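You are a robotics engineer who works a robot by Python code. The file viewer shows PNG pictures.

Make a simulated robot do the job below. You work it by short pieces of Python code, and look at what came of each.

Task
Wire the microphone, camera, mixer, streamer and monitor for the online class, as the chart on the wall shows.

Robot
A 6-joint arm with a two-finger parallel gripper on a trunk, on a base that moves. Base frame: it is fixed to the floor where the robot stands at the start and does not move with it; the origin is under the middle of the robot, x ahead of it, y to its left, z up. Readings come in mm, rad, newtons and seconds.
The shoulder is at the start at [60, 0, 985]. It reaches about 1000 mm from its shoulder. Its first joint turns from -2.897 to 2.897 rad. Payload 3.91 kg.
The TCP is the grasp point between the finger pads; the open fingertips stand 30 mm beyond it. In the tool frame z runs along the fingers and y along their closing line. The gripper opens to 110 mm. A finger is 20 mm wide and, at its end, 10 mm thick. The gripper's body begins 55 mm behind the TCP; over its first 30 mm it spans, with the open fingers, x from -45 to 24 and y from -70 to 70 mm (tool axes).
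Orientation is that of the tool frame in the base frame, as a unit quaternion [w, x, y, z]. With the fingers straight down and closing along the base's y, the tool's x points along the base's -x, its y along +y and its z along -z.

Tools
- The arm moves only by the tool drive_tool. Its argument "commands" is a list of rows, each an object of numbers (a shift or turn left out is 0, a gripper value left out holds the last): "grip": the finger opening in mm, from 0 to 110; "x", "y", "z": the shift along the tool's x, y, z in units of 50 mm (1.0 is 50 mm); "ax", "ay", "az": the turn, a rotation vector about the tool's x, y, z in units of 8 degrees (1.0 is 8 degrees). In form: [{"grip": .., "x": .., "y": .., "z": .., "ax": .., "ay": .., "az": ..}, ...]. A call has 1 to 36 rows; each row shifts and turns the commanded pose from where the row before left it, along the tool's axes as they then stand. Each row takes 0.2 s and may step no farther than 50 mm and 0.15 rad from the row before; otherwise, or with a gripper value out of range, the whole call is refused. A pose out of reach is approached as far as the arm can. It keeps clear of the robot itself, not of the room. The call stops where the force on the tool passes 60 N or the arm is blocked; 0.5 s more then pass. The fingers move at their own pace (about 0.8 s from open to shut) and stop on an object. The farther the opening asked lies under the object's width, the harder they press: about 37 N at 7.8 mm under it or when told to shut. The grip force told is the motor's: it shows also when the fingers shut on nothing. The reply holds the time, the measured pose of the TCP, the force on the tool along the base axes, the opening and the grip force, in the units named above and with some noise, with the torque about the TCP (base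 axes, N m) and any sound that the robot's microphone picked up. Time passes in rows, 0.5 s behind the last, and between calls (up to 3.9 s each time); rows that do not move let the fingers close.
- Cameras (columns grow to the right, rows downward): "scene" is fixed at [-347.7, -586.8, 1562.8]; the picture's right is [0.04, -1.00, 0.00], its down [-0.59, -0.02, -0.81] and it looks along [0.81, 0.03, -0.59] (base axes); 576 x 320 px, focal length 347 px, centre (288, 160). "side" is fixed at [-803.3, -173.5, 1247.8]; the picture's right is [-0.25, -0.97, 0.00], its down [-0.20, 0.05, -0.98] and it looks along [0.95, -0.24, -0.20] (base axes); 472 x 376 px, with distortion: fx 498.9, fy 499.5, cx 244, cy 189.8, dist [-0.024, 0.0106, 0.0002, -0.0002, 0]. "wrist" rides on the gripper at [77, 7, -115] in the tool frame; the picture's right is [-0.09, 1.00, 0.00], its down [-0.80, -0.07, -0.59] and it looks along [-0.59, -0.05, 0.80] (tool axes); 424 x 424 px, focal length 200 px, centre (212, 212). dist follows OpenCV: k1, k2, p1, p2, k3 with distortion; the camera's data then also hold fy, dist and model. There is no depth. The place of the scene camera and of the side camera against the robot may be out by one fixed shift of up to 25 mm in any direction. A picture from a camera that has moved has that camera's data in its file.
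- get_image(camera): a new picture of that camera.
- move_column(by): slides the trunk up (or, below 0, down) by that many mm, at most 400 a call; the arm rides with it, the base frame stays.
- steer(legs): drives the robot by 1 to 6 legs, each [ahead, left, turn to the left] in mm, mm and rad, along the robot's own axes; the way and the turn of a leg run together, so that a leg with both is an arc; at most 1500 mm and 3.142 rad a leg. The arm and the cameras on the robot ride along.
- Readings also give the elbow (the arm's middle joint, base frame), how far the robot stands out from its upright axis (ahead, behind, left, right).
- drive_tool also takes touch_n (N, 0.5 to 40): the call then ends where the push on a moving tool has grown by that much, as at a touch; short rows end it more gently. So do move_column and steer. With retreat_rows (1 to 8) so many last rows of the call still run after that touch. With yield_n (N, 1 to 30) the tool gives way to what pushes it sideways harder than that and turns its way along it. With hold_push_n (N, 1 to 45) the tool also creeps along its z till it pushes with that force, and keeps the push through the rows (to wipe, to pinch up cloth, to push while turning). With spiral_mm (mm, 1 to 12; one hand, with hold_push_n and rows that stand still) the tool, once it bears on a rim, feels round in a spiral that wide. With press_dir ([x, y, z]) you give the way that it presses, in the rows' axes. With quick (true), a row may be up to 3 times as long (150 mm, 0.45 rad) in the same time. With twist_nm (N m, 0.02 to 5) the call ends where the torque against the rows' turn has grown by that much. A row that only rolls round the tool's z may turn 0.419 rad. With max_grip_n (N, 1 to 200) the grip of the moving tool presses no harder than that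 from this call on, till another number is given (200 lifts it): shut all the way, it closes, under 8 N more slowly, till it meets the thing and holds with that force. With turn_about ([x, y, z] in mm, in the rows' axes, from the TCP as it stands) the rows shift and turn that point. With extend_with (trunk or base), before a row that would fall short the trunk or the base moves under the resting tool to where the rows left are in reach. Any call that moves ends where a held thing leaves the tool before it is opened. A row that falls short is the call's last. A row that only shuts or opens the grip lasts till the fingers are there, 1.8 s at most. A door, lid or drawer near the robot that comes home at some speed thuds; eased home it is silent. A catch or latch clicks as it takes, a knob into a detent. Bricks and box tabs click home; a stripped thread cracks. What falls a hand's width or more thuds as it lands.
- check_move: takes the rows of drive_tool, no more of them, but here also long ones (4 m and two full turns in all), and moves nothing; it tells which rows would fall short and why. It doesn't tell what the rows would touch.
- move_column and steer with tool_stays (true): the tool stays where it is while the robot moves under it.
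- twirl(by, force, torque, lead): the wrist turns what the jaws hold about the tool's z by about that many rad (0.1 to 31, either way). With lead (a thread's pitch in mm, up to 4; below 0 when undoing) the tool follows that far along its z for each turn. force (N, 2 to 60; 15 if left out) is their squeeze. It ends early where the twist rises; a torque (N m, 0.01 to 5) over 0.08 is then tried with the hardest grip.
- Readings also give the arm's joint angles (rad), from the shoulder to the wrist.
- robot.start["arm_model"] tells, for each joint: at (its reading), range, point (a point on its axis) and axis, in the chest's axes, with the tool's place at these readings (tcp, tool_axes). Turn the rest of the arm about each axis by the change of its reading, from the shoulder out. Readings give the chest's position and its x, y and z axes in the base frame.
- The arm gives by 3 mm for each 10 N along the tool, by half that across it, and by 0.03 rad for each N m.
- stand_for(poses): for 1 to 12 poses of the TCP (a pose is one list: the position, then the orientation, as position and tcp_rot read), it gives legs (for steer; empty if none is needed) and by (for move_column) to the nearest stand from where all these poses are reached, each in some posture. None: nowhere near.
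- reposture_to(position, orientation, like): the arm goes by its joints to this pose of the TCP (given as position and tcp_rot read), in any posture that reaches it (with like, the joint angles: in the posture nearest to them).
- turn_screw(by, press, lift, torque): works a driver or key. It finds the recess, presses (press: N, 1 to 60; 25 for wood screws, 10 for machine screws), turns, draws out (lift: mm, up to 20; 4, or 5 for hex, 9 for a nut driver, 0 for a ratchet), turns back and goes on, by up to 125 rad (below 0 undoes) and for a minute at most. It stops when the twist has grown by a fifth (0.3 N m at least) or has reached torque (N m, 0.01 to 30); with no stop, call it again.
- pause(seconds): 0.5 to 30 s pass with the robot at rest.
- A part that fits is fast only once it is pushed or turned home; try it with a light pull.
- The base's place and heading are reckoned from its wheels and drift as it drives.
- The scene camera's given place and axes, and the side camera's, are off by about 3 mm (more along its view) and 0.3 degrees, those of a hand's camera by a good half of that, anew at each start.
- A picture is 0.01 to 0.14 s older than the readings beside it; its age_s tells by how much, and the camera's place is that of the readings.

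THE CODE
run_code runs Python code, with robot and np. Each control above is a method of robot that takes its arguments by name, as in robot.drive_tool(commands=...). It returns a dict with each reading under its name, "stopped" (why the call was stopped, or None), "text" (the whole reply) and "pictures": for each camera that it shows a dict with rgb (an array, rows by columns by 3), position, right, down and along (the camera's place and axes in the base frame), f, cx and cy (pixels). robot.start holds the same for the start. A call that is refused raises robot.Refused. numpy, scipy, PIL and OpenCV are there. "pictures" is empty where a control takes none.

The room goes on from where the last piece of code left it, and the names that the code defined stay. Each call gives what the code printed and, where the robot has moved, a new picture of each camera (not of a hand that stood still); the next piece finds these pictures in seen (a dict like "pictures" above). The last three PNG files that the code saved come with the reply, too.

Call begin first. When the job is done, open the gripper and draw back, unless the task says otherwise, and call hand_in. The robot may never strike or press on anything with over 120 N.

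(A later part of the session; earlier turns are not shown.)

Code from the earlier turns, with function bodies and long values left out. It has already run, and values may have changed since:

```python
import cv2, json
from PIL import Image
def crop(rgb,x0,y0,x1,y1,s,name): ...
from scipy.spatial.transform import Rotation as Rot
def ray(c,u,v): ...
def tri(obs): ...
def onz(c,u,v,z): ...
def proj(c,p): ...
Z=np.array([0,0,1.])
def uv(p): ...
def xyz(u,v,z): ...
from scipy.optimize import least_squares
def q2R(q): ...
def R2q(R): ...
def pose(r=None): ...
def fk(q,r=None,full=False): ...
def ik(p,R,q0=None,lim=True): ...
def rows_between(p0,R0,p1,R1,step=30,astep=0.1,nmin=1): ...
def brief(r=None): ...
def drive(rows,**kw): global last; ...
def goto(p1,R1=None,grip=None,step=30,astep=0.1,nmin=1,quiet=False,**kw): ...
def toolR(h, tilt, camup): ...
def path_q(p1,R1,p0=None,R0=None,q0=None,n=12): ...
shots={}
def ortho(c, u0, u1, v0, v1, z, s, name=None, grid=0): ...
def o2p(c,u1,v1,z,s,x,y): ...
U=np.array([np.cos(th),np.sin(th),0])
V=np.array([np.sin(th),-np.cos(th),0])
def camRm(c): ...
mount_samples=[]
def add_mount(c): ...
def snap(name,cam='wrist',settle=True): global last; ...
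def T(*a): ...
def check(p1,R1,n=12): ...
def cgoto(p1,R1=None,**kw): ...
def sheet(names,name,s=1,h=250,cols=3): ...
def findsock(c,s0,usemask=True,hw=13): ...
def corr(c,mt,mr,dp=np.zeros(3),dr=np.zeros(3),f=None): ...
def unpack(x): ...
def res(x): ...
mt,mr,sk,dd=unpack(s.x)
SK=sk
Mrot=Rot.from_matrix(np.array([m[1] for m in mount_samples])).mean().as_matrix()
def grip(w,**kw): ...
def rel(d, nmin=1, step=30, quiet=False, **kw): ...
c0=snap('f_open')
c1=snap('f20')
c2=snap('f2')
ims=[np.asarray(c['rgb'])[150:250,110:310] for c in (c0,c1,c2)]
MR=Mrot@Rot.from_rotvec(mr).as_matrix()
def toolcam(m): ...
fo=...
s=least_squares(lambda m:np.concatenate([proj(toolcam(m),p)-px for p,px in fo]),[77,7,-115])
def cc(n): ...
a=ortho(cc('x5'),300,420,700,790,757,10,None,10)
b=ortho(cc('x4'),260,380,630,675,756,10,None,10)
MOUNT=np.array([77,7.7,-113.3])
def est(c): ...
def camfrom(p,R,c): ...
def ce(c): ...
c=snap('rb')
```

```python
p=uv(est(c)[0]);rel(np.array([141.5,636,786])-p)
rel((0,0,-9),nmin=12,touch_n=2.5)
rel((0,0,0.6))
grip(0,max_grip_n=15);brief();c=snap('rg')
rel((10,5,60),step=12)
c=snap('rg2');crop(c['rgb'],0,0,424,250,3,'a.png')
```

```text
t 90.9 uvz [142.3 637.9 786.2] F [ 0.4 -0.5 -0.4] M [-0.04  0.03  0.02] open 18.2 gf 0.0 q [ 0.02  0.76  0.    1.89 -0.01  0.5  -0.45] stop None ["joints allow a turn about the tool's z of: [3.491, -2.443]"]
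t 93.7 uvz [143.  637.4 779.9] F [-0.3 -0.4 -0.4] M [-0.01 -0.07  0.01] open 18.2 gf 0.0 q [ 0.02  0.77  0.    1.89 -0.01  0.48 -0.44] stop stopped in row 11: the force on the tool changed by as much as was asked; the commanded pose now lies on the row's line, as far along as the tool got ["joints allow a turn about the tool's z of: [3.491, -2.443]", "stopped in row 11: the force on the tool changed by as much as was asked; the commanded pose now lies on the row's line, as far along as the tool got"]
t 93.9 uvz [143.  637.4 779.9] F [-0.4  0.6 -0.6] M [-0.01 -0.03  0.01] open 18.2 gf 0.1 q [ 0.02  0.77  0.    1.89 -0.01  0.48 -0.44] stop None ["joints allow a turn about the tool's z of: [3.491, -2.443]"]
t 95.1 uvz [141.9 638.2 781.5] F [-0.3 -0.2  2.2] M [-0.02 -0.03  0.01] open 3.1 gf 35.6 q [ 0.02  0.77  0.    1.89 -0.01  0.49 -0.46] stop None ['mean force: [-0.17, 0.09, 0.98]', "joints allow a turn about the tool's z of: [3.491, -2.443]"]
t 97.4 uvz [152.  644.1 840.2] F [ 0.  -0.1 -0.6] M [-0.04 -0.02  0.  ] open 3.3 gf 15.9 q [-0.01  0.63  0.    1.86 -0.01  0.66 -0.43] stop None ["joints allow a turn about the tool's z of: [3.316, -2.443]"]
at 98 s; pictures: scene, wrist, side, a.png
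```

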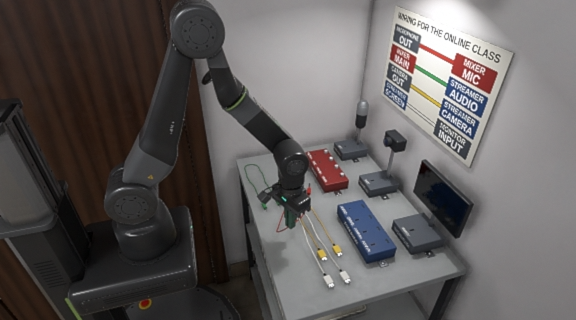

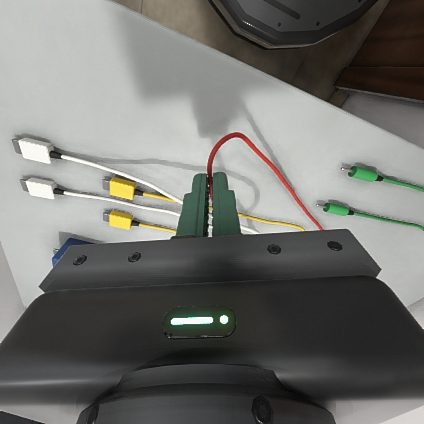

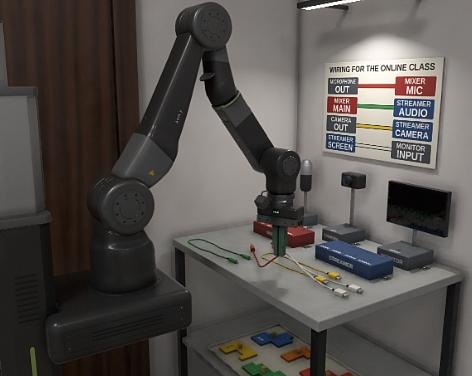

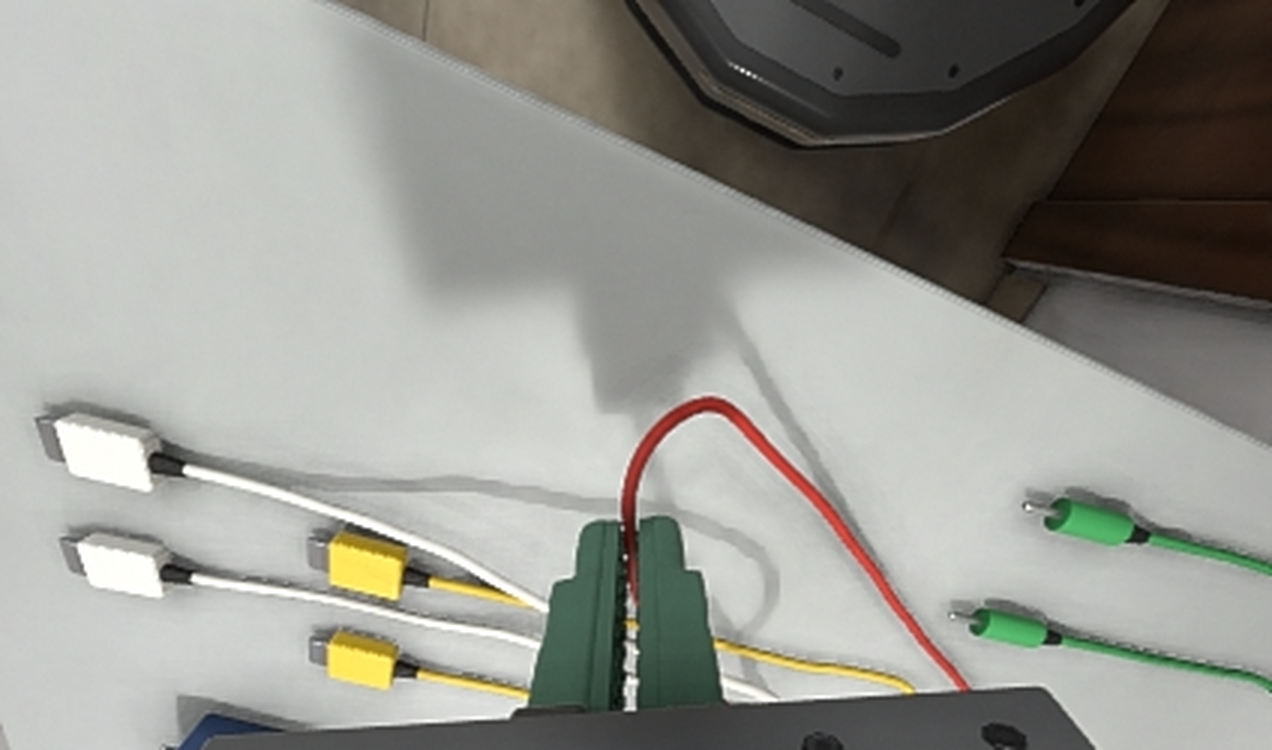

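```python
def fixedviews(name='b.png'):
    a=robot.get_image(camera='scene')['pictures']['scene']['rgb'];b=robot.get_image(camera='side')['pictures']['side']['rgb']
    A=Image.fromarray(np.asarray(a)[90:310,230:470].astype(np.uint8)).resize((720,660),Image.LANCZOS)
    B=Image.fromarray(np.asarray(b)[120:340,165:465].astype(np.uint8)).resize((900,660),Image.LANCZOS)
    Image.fromarray(np.hstack([np.asarray(A),np.asarray(B)])).save(name)
def wview(name='a.png',key='tmp'):
    c=snap(key);crop(c['rgb'],0,0,424,250,3,name);return c
rel((20,10,80),step=10)
wview();fixedviews()
```

```text
t 103.9 uvz [171.1 651.3 921.6] F [0.2 0.2 0.1] M [-0.    0.01 -0.05] open 3.4 gf 16.3 q [-0.06  0.46  0.    1.79 -0.    0.9  -0.39] stop None ["joints allow a turn about the tool's z of: [3.316, -2.618]"]
at 105 s; pictures: scene, wrist, side, a.png, b.png
```

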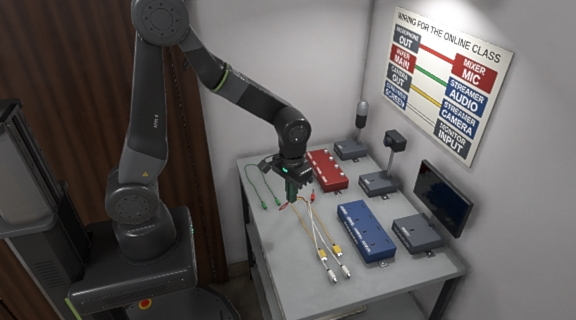

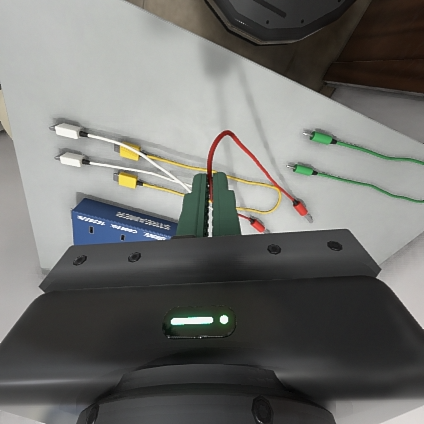

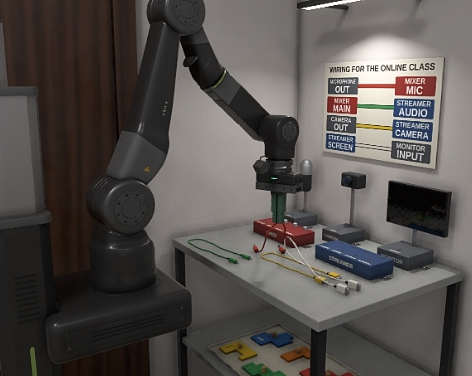

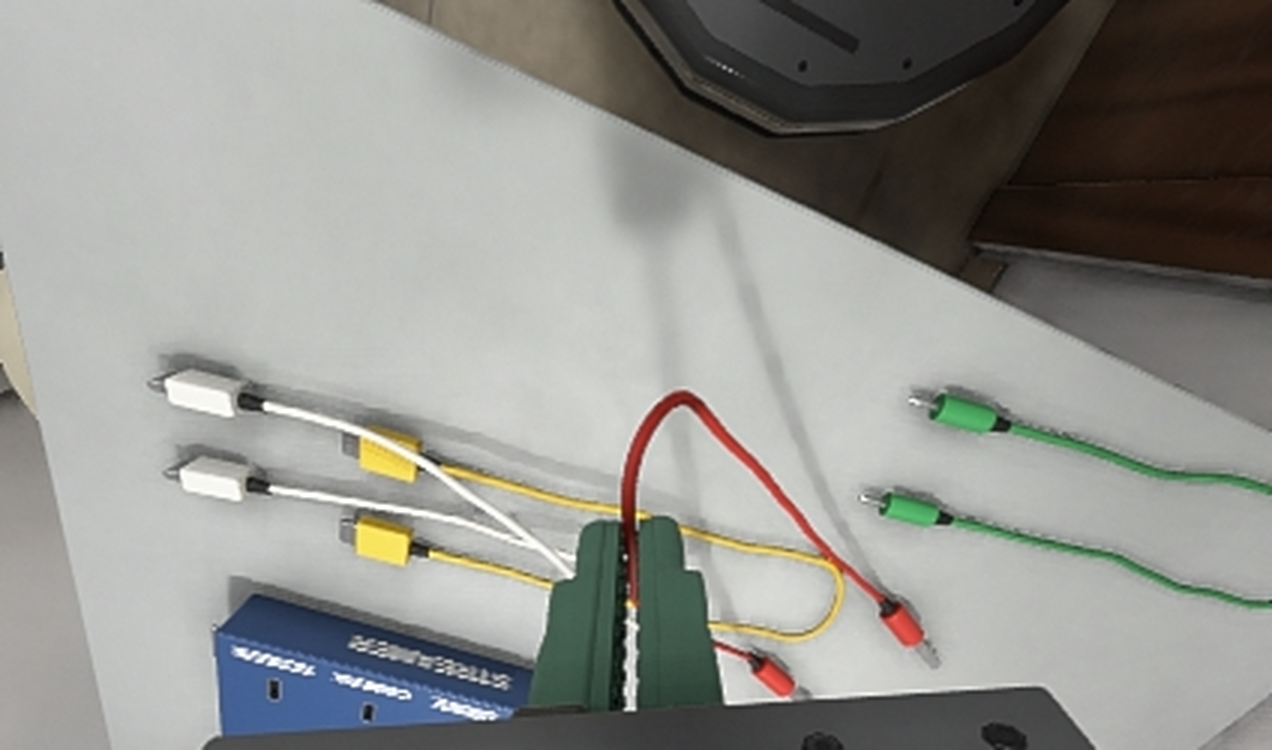

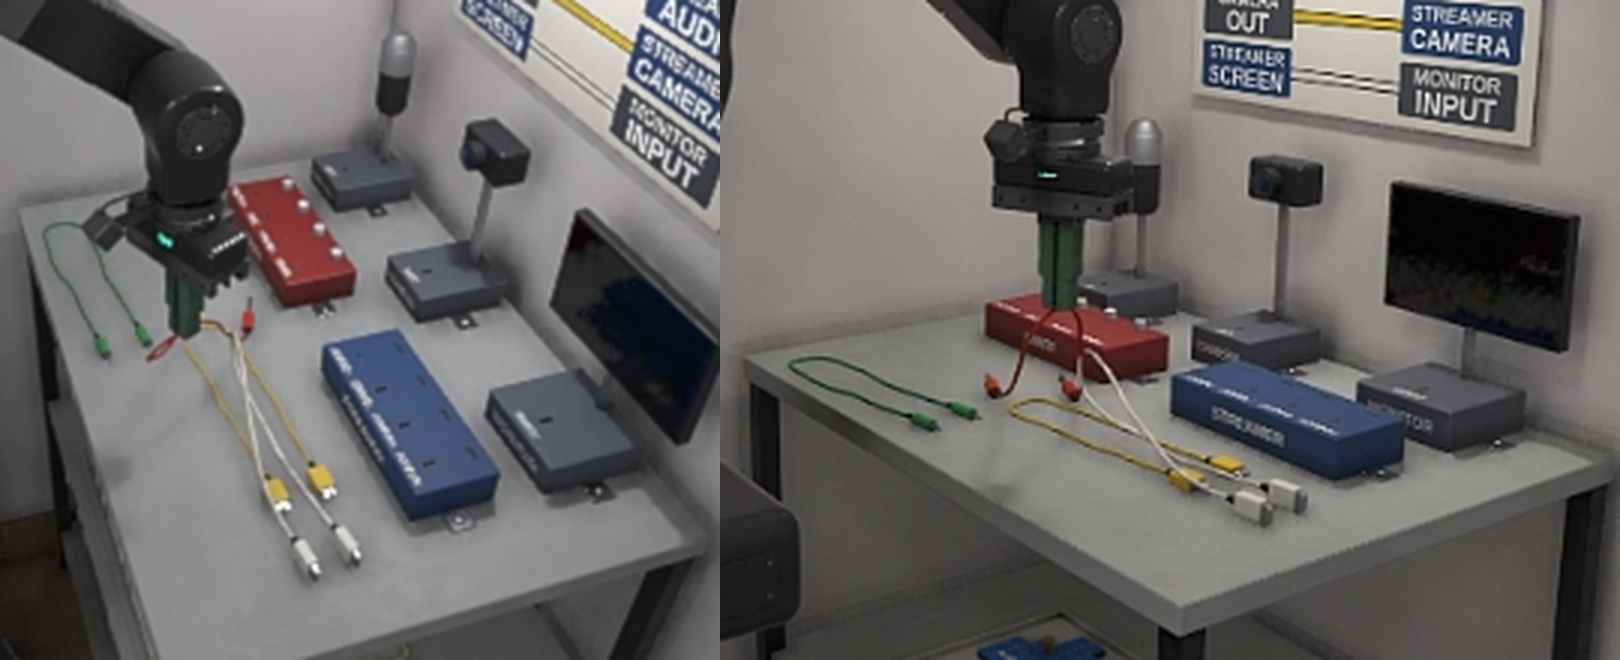

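```python
rel((-25,10,80),step=10)
wview();fixedviews()
```

```text
t 108.6 uvz [ 146.3  663.7 1001.4] F [-0.6  0.   0.8] M [ 0.03 -0.01  0.  ] open 3.4 gf 16.0 q [ 0.01  0.36  0.    1.65 -0.    1.14 -0.45] stop None ["joints allow a turn about the tool's z of: [3.316, -2.443]"]
at 110 s; pictures: scene, wrist, side, a.png, b.png
```

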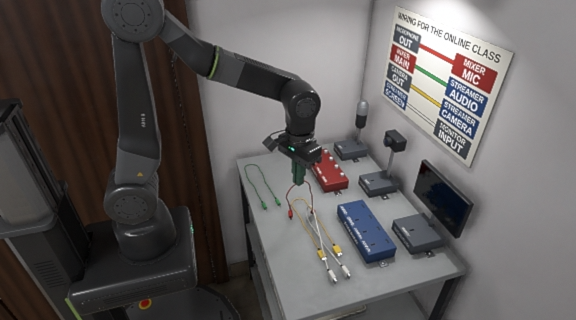

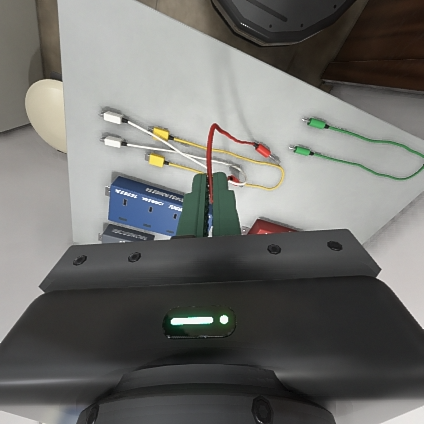

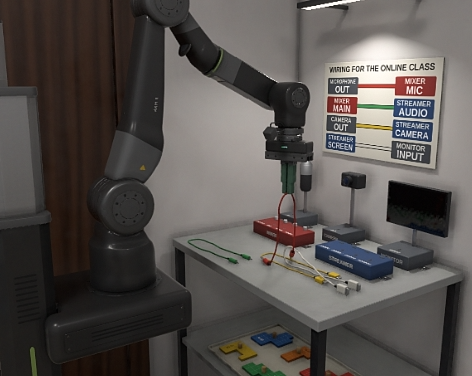

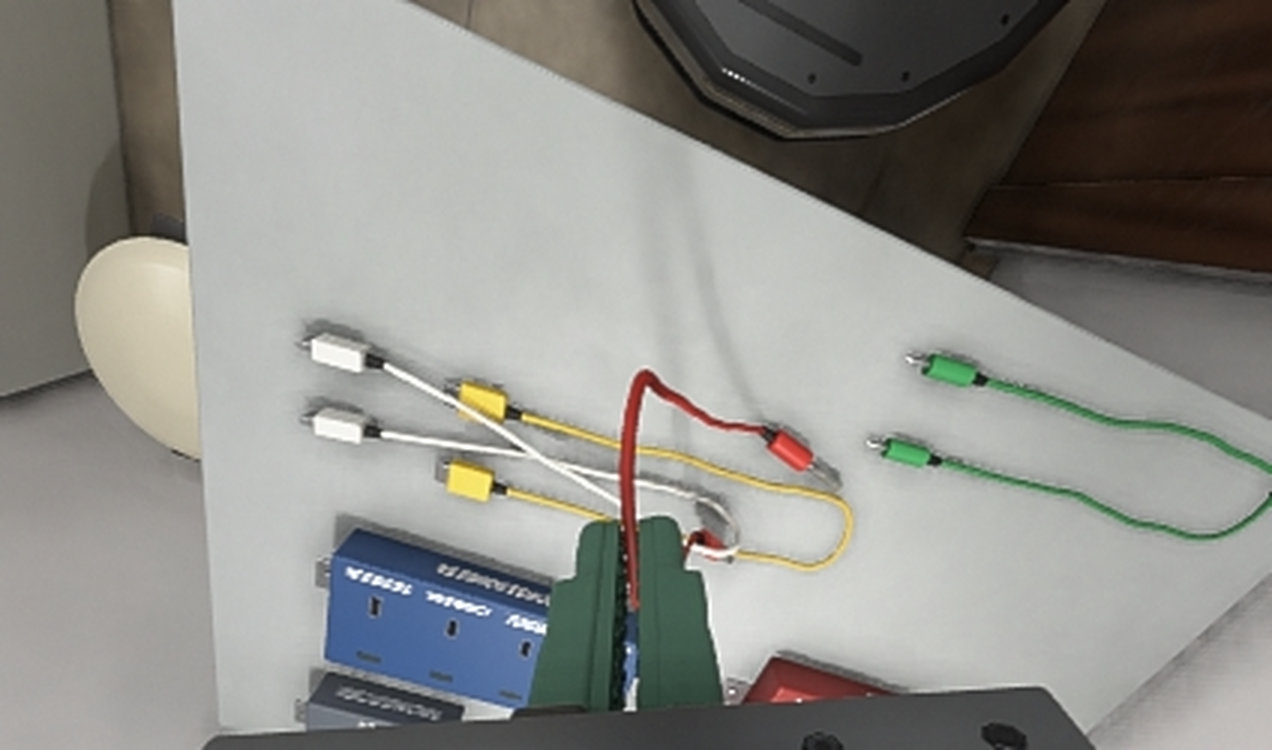

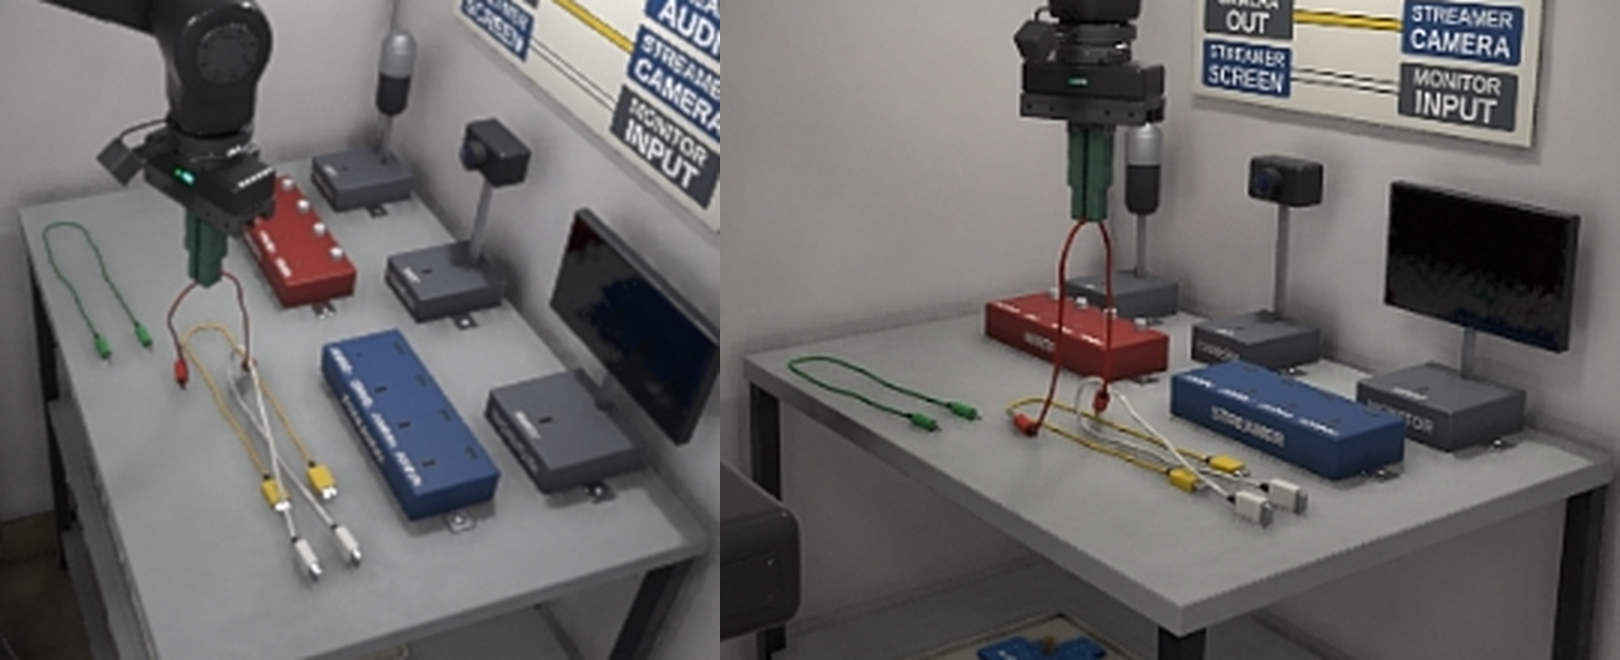

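```python
rel((0,0,75),step=6)
wview();fixedviews()
```

```text
t 116.6 uvz [ 145.3  660.7 1077.7] F [-0.3 -0.9  0.2] M [0.04 0.02 0.03] open 3.4 gf 16.8 q [ 0.01  0.28  0.    1.52 -0.    1.35 -0.45] stop None ["joints allow a turn about the tool's z of: [3.316, -2.443]"]
at 118 s; pictures: scene, wrist, side, a.png, b.png
```

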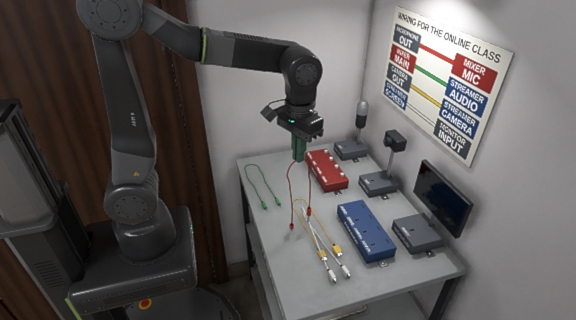

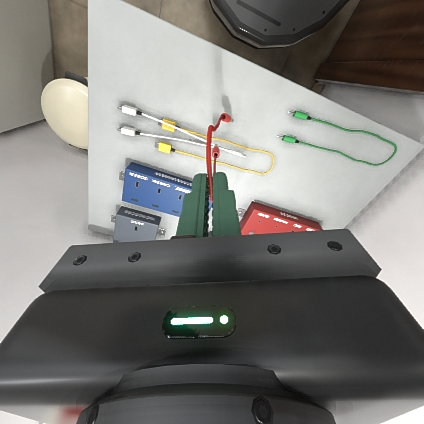

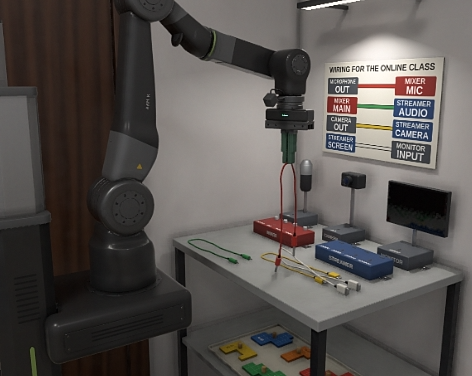

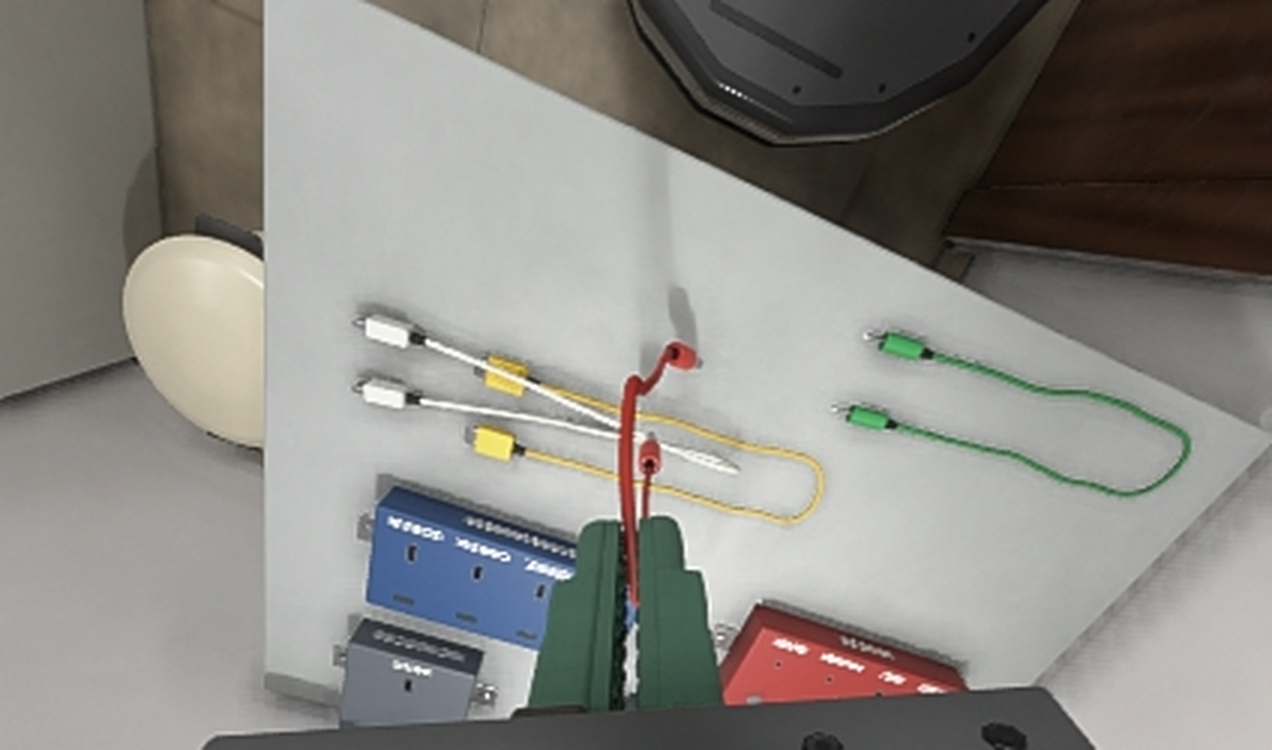

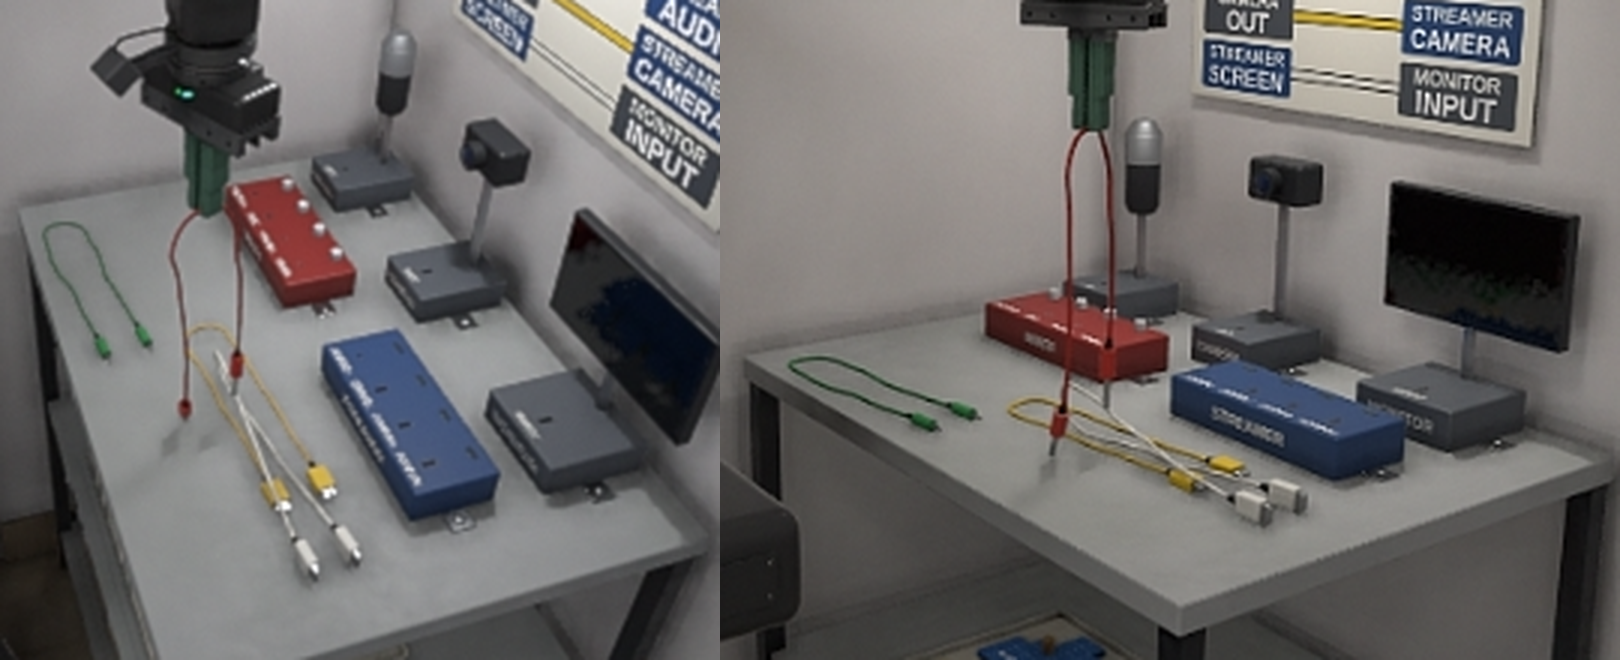

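```python
cgoto(xyz(160,660,1120),step=12,quiet=True)
cgoto(xyz(475,770,1110),toolR(112,0,False),step=14)
last=robot.pause(seconds=2)
cgoto(xyz(470,766,1074),step=8,quiet=True)
cgoto(xyz(405,722,1012),step=8)
wview();fixedviews()
```

```text
t 125.0 uvz [ 474.4  772.  1112. ] F [-0.9 -0.3 -0.2] M [ 0.01  0.   -0.01] open 3.4 gf 16.1 q [-0.58  0.62  0.    0.93 -0.    1.58  0.96] stop None ["joints allow a turn about the tool's z of: [1.92, -3.84]"]
t 132.3 uvz [ 404.   718.8 1014.4] F [-0.3  0.2  0.4] M [0.01 0.   0.  ] open 3.4 gf 16.5 q [-0.52  0.52  0.    1.38 -0.    1.24  0.9 ] stop None ["joints allow a turn about the tool's z of: [2.094, -3.84]"]
at 133 s; pictures: scene, wrist, side, a.png, b.png
```

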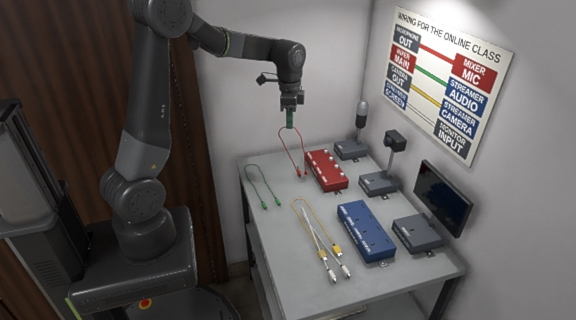

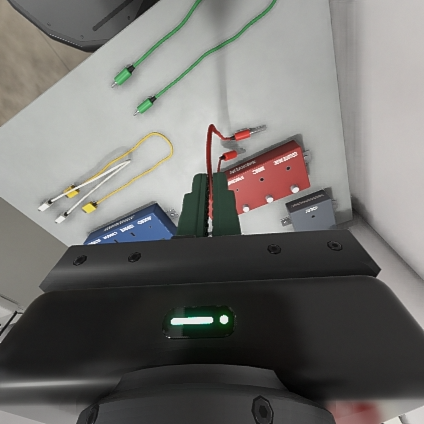

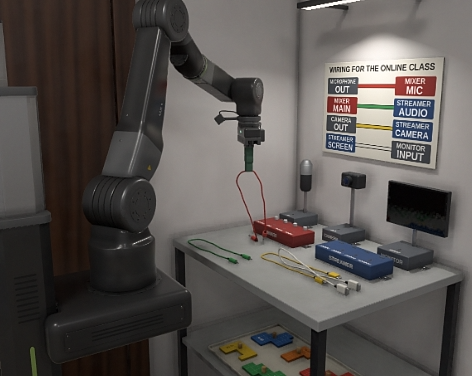

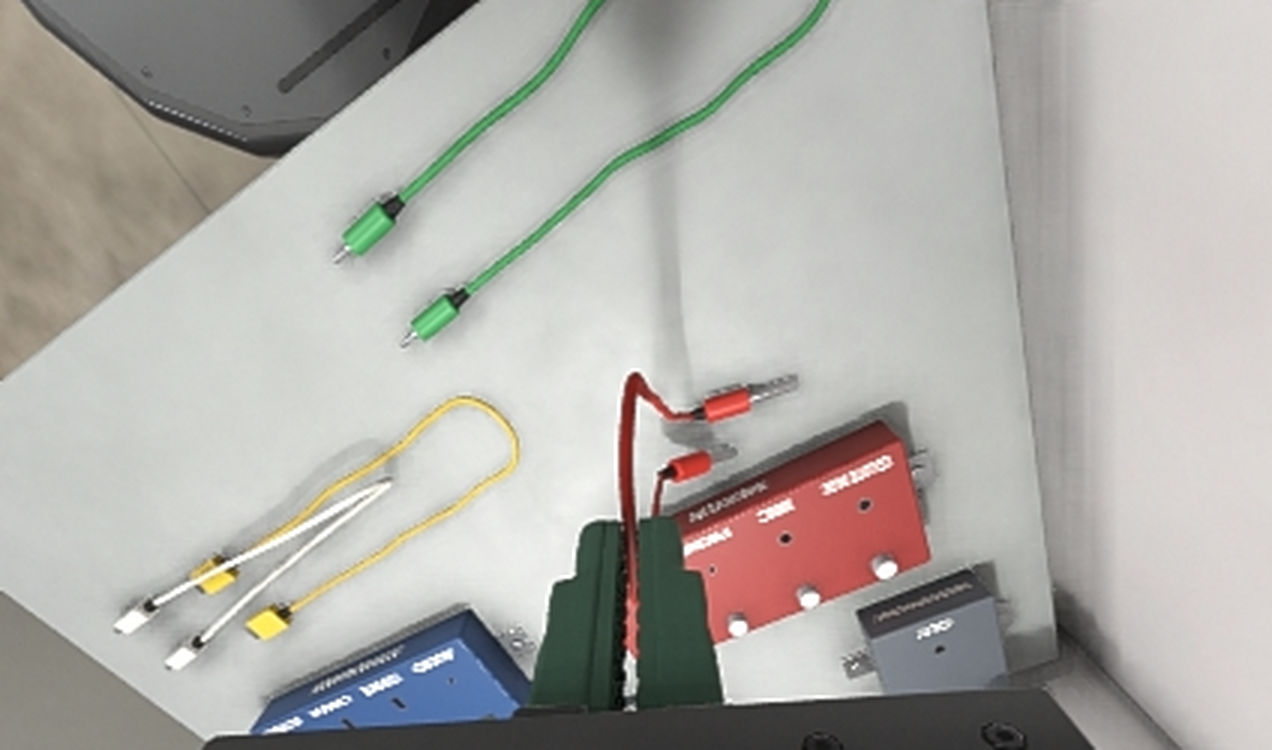

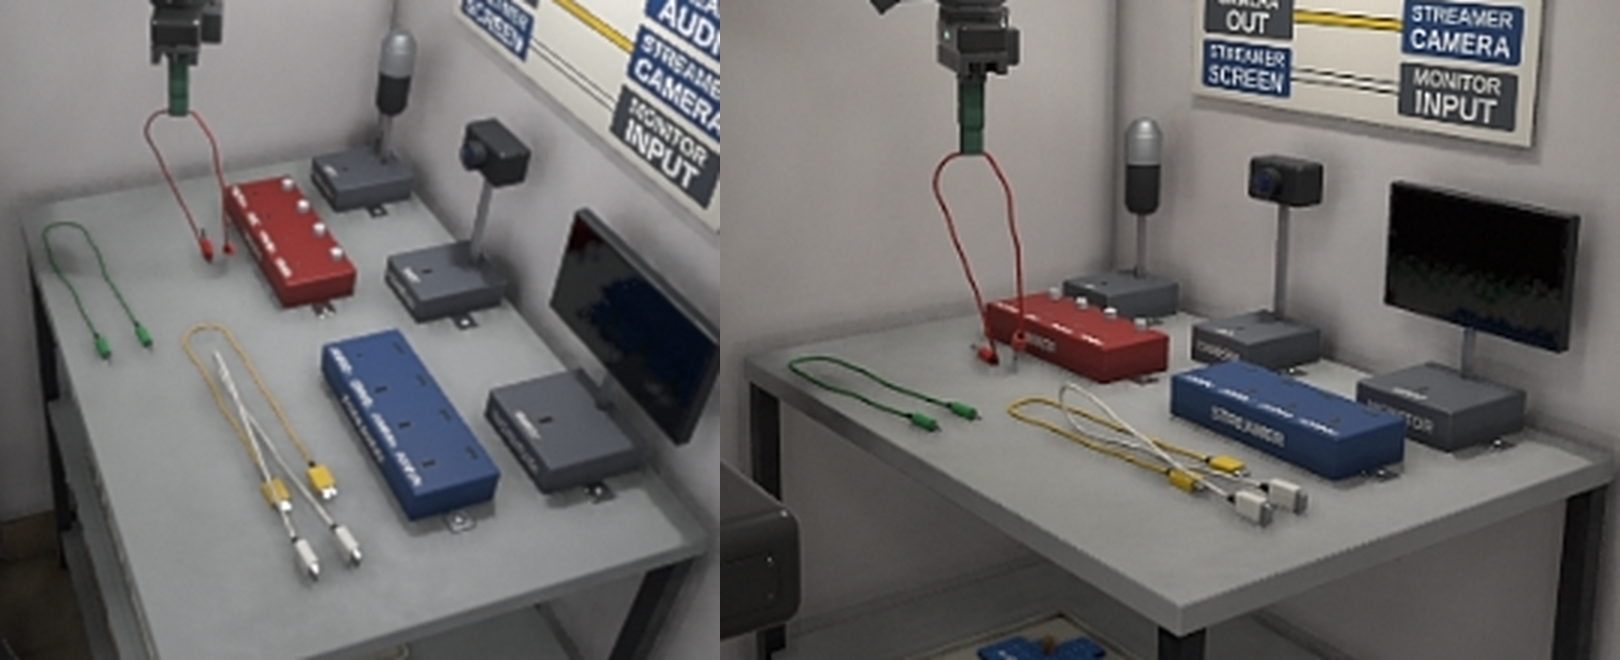

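```python
cgoto(xyz(310,672,900),step=10,quiet=True)
cgoto(xyz(228,622,790),toolR(120,0,False),step=10)
wview();fixedviews()
```

```text
t 140.0 uvz [229.2 622.  791.1] F [ 0.3 -0.2 -0.2] M [0.02 0.01 0.  ] open 3.5 gf 15.7 q [-0.22  0.72  0.    1.95  0.    0.47  0.73] stop None ["joints allow a turn about the tool's z of: [2.269, -3.665]"]
at 141 s; pictures: scene, wrist, side, a.png, b.png
```

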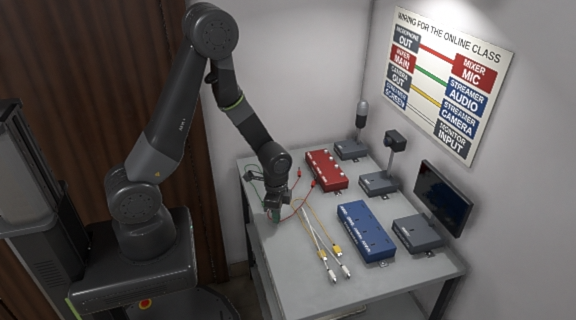

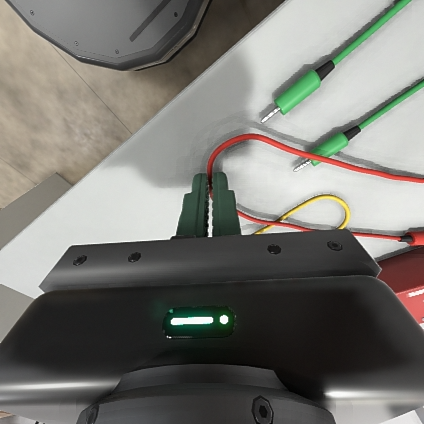

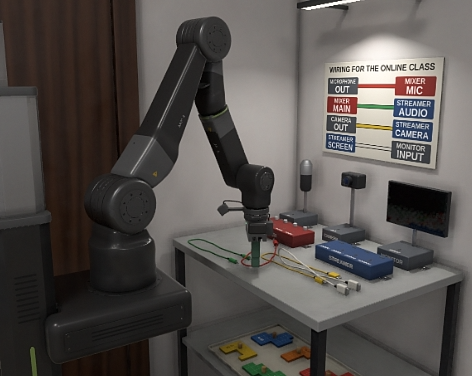

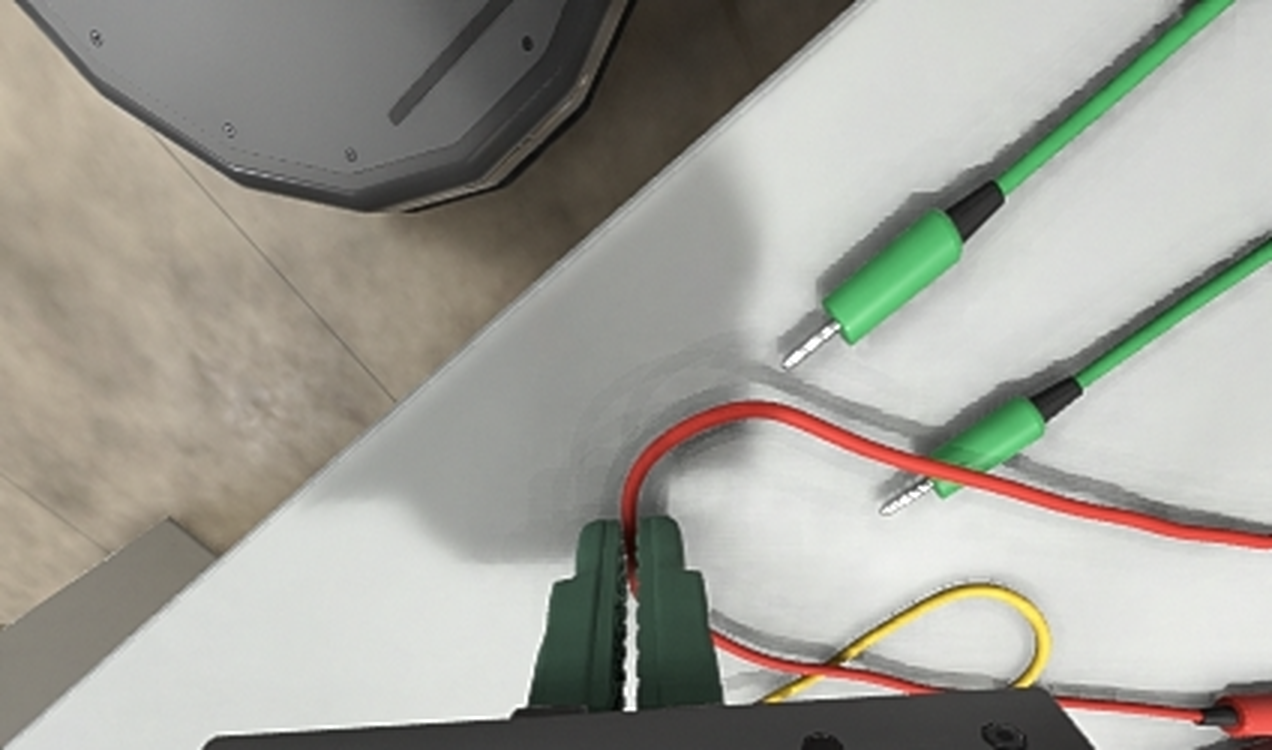

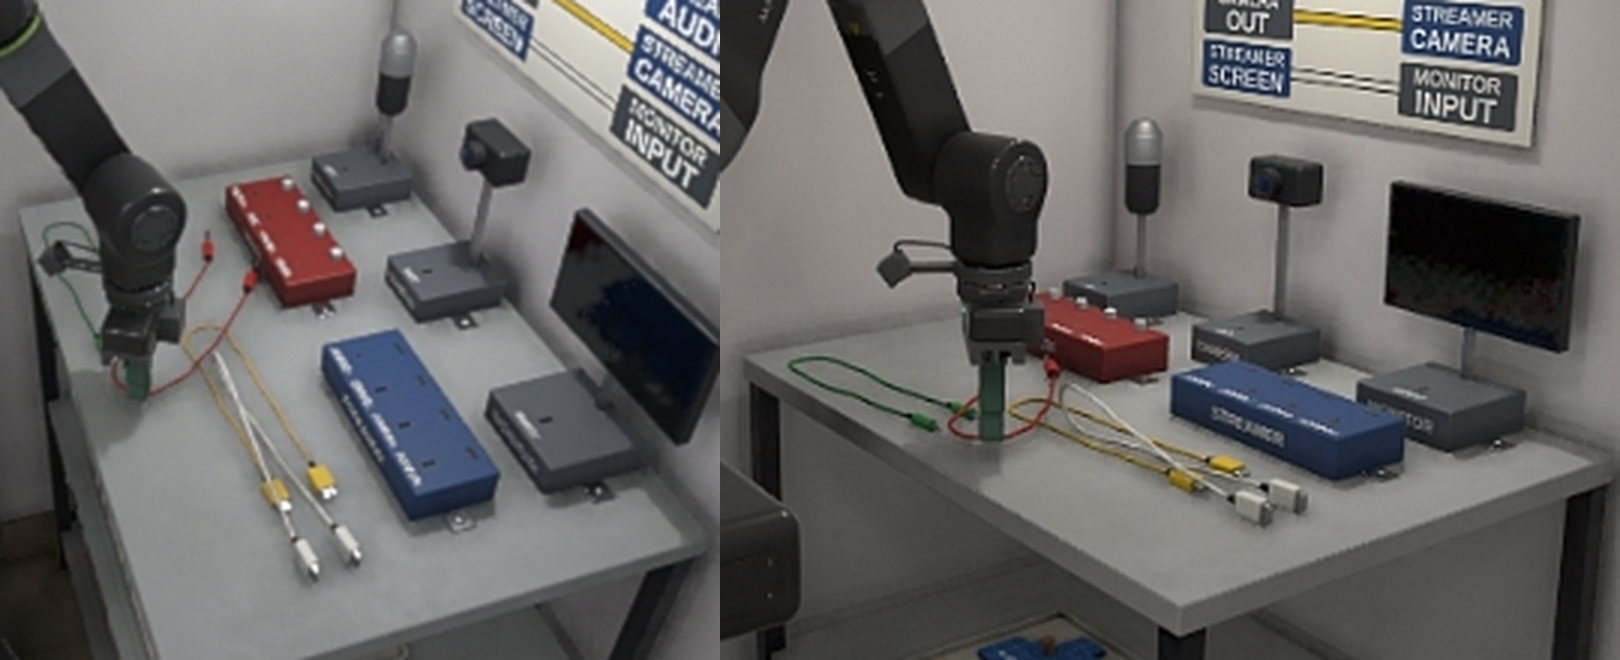

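```python
rel((0,0,-6),quiet=True);grip(22,max_grip_n=200);rel((0,0,90),quiet=True)
print(check(xyz(350,720,880),toolR(20,10,True)))
cgoto(xyz(340,710,880),toolR(20,10,True))
cgoto(xyz(385,735,835),toolR(20,35,True),grip=50)
c=wview('a.png','rp1')
ortho(ce(c),340,520,690,820,757,7,'b.png',10);
```

```text
(np.True_, 0.13, array([-0.36,  0.65,  0.  ,  1.6 ,  0.19,  0.79,  2.15]), 'maxu', np.float64(328.0), 'maxv', np.float64(712.0), 'minz', np.float64(1010.0))
t 146.3 uvz [339.2 711.  880.2] F [ 0.4  0.7 -0.4] M [-0.01 -0.    0.  ] open 22.4 gf 0.0 q [-0.34  0.63  0.    1.64  0.19  0.77  2.13] stop None ["joints allow a turn about the tool's z of: [0.873, -5.061]"]
t 147.8 uvz [386.3 736.2 834.5] F [-0.2 -0.5  0.3] M [ 0.02 -0.    0.05] open 50.4 gf 0.1 q [-0.22  0.76  0.    1.6   0.94  0.64  1.4 ] stop None ["joints allow a turn about the tool's z of: [1.571, -4.363]"]
at 148 s; pictures: scene, wrist, side, a.png, b.png
```

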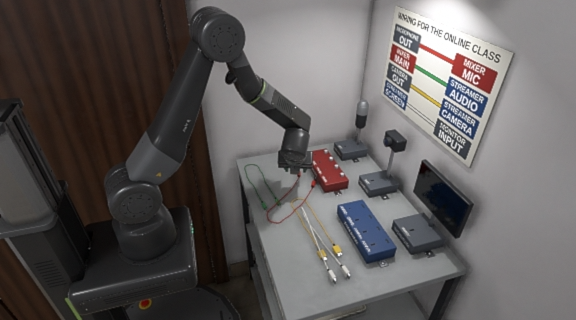

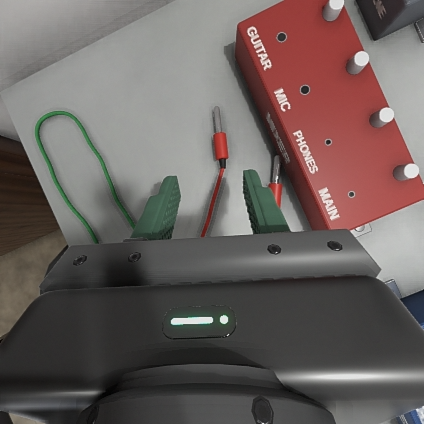

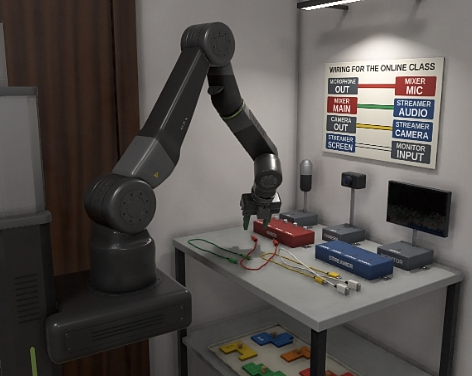

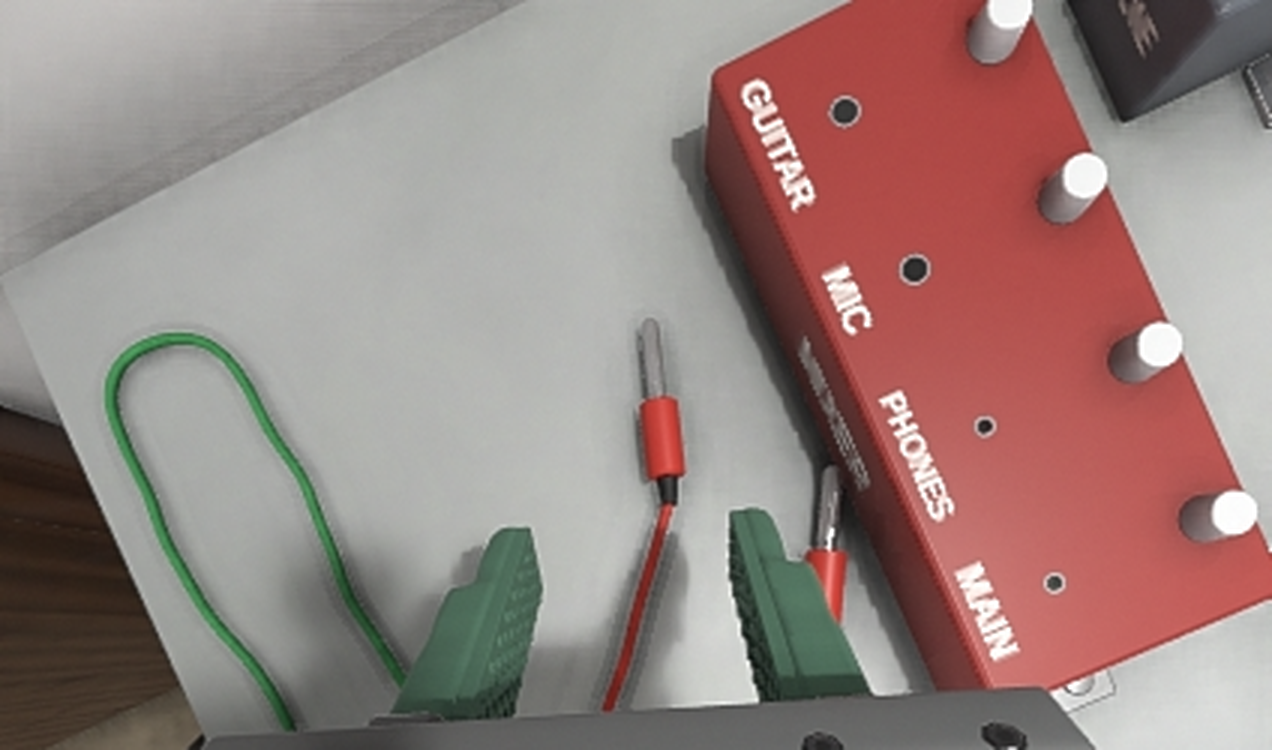

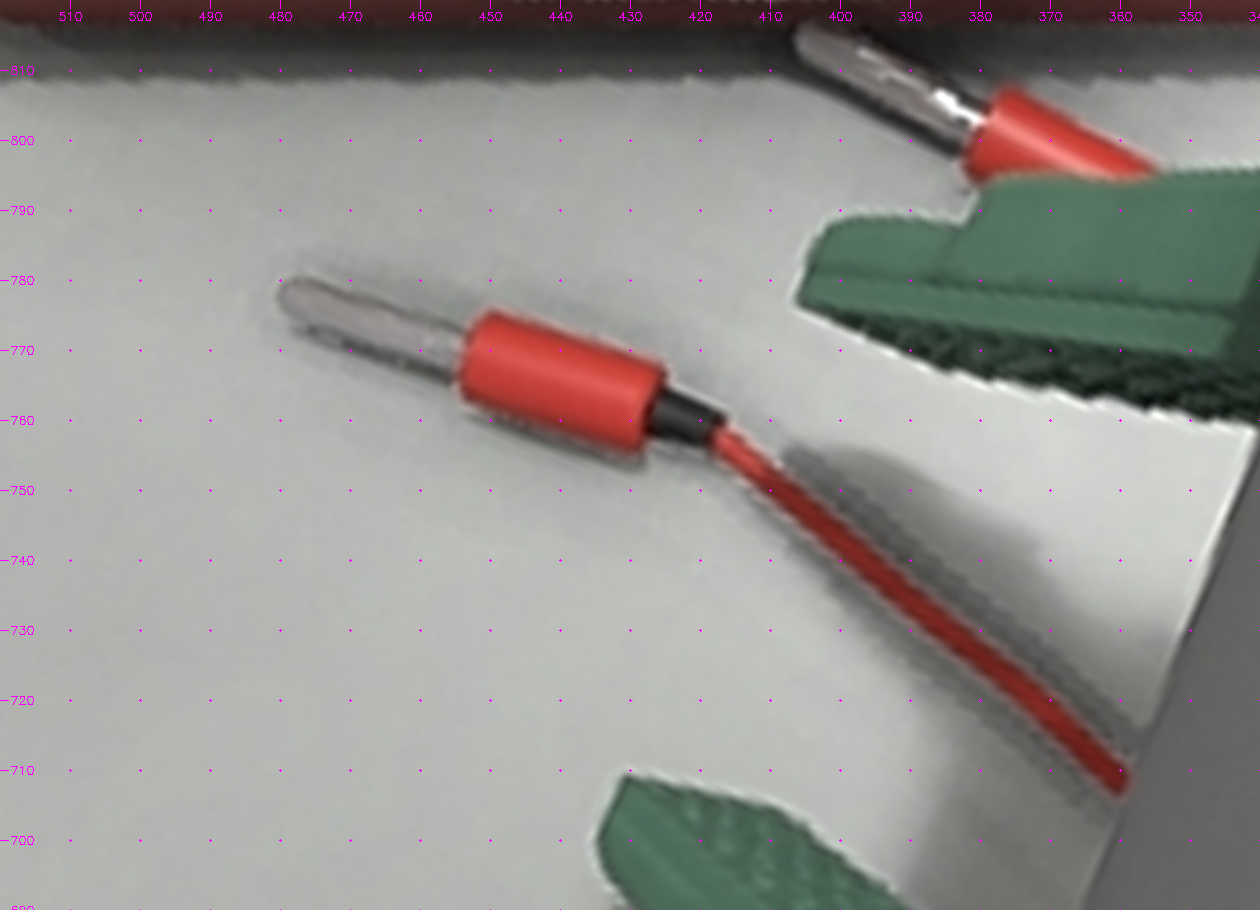

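```python
def loc(c,use=None,verbose=True,usemask=True,qmin=0.7):
    # camera pose refined on the socket map; returns TCP pose and camera
    p0,R0=est(c);k0=camfrom(p0,R0,c);ob=[]
    for k in (use or SK):
        f=findsock(k0,SK[k],usemask=usemask)
        if f is None: continue
        p,q,im=f;d=np.linalg.norm(xyz(*SK[k])-k0['position'])
        if q>qmin and d<300 and np.abs(p-SK[k]).max()<5: ob.append((k,proj(k0,xyz(*p))))
    def mk(x): return p0+x[:3],Rot.from_rotvec(x[3:]/1000).as_matrix()@R0
    def f(x):
        kk=camfrom(*mk(x),c);return np.r_[np.concatenate([(proj(kk,xyz(*SK[k]))-px)/0.12 for k,px in ob]) if ob else [],x[:3]/0.7,x[3:]/1.0]
    s=least_squares(f,np.zeros(6),loss='soft_l1');p,R=mk(s.x)
    if verbose: print('loc',[k for k,_ in ob],'shift',uv(s.x[:3]).round(2),'res',np.abs(s.fun[:-6]*0.12).max().round(2) if ob else None,'tcp',uv(p).round(2))
    return p,R,camfrom(p,R,c)
ZTAB=750.3
def hvec(h): return np.cos(np.radians(h))*U+np.sin(np.radians(h))*V
def pickpose(cu,cv,h,t=50,back=4,lift=0.7):
    R=toolR(h,t,True);corner=xyz(cu,cv,ZTAB+lift)-back*hvec(h)
    return corner-R@np.array([-10,0,30.]),R
def move_est(pcur,Rcur,p1,R1,**kw):
    # relative move from an estimated pose
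    rows=rows_between(pcur,Rcur,p1,R1,kw.pop('step',30),kw.pop('astep',0.1),kw.pop('nmin',1))
    g=kw.pop('grip',None)
    if g is not None: rows[0]['grip']=float(g)
    r=drive(rows,**kw);brief();return r
def overlay(c,k,pts,name,box=(150,90,280,240),s=8):
    x0,y0,x1,y1=box
    im=np.ascontiguousarray(np.asarray(Image.fromarray(np.asarray(c['rgb'])[y0:y1,x0:x1].astype(np.uint8)).resize(((x1-x0)*s,(y1-y0)*s),Image.BICUBIC)))
    im=im.copy()
    for p in pts:
        q=(proj(k,p)-[x0,y0])*s;cv2.circle(im,(int(q[0]),int(q[1])),2,(0,255,255),-1)
    if name: Image.fromarray(im).save(name)
    return im
p,R,k=loc(shots['rp1'])
pp,RR=pickpose(440.3,765.5,17.5)
print(uv(pp),check(pp+22*Z,RR))
move_est(p,R,pp+22*Z,RR,grip=30)
c=snap('rp2');p,R,k=loc(c)
ortho(k,400,500,735,800,757.3,12,'a.png',10);print(uv(pp),uv(p))
```

```text
loc ['PHONES', 'MIC', 'GUITAR'] shift [-1.1   0.5  -0.38] res 0.05 tcp [384.1  734.74 833.71]
[420.698 759.319 777.944] (np.True_, 0.04, array([-0.15,  0.93,  0.  ,  1.51,  1.35,  0.79,  0.96]), 'maxu', np.float64(322.0), 'maxv', np.float64(728.0), 'minz', np.float64(887.0))
t 149.3 uvz [423.8 760.6 801.4] F [ 0.4  0.7 -0.1] M [-0.01 -0.   -0.03] open 30.4 gf 0.1 q [-0.16  0.93  0.    1.51  1.35  0.78  0.96] stop None ["joints allow a turn about the tool's z of: [1.92, -3.84]"]
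loc ['MIC', 'GUITAR'] shift [-1.46  0.29 -0.34] res 0.13 tcp [421.52 759.81 801.1 ]
[420.698 759.319 777.944] [421.521 759.807 801.096]
at 150 s; pictures: scene, wrist, side, a.png
```

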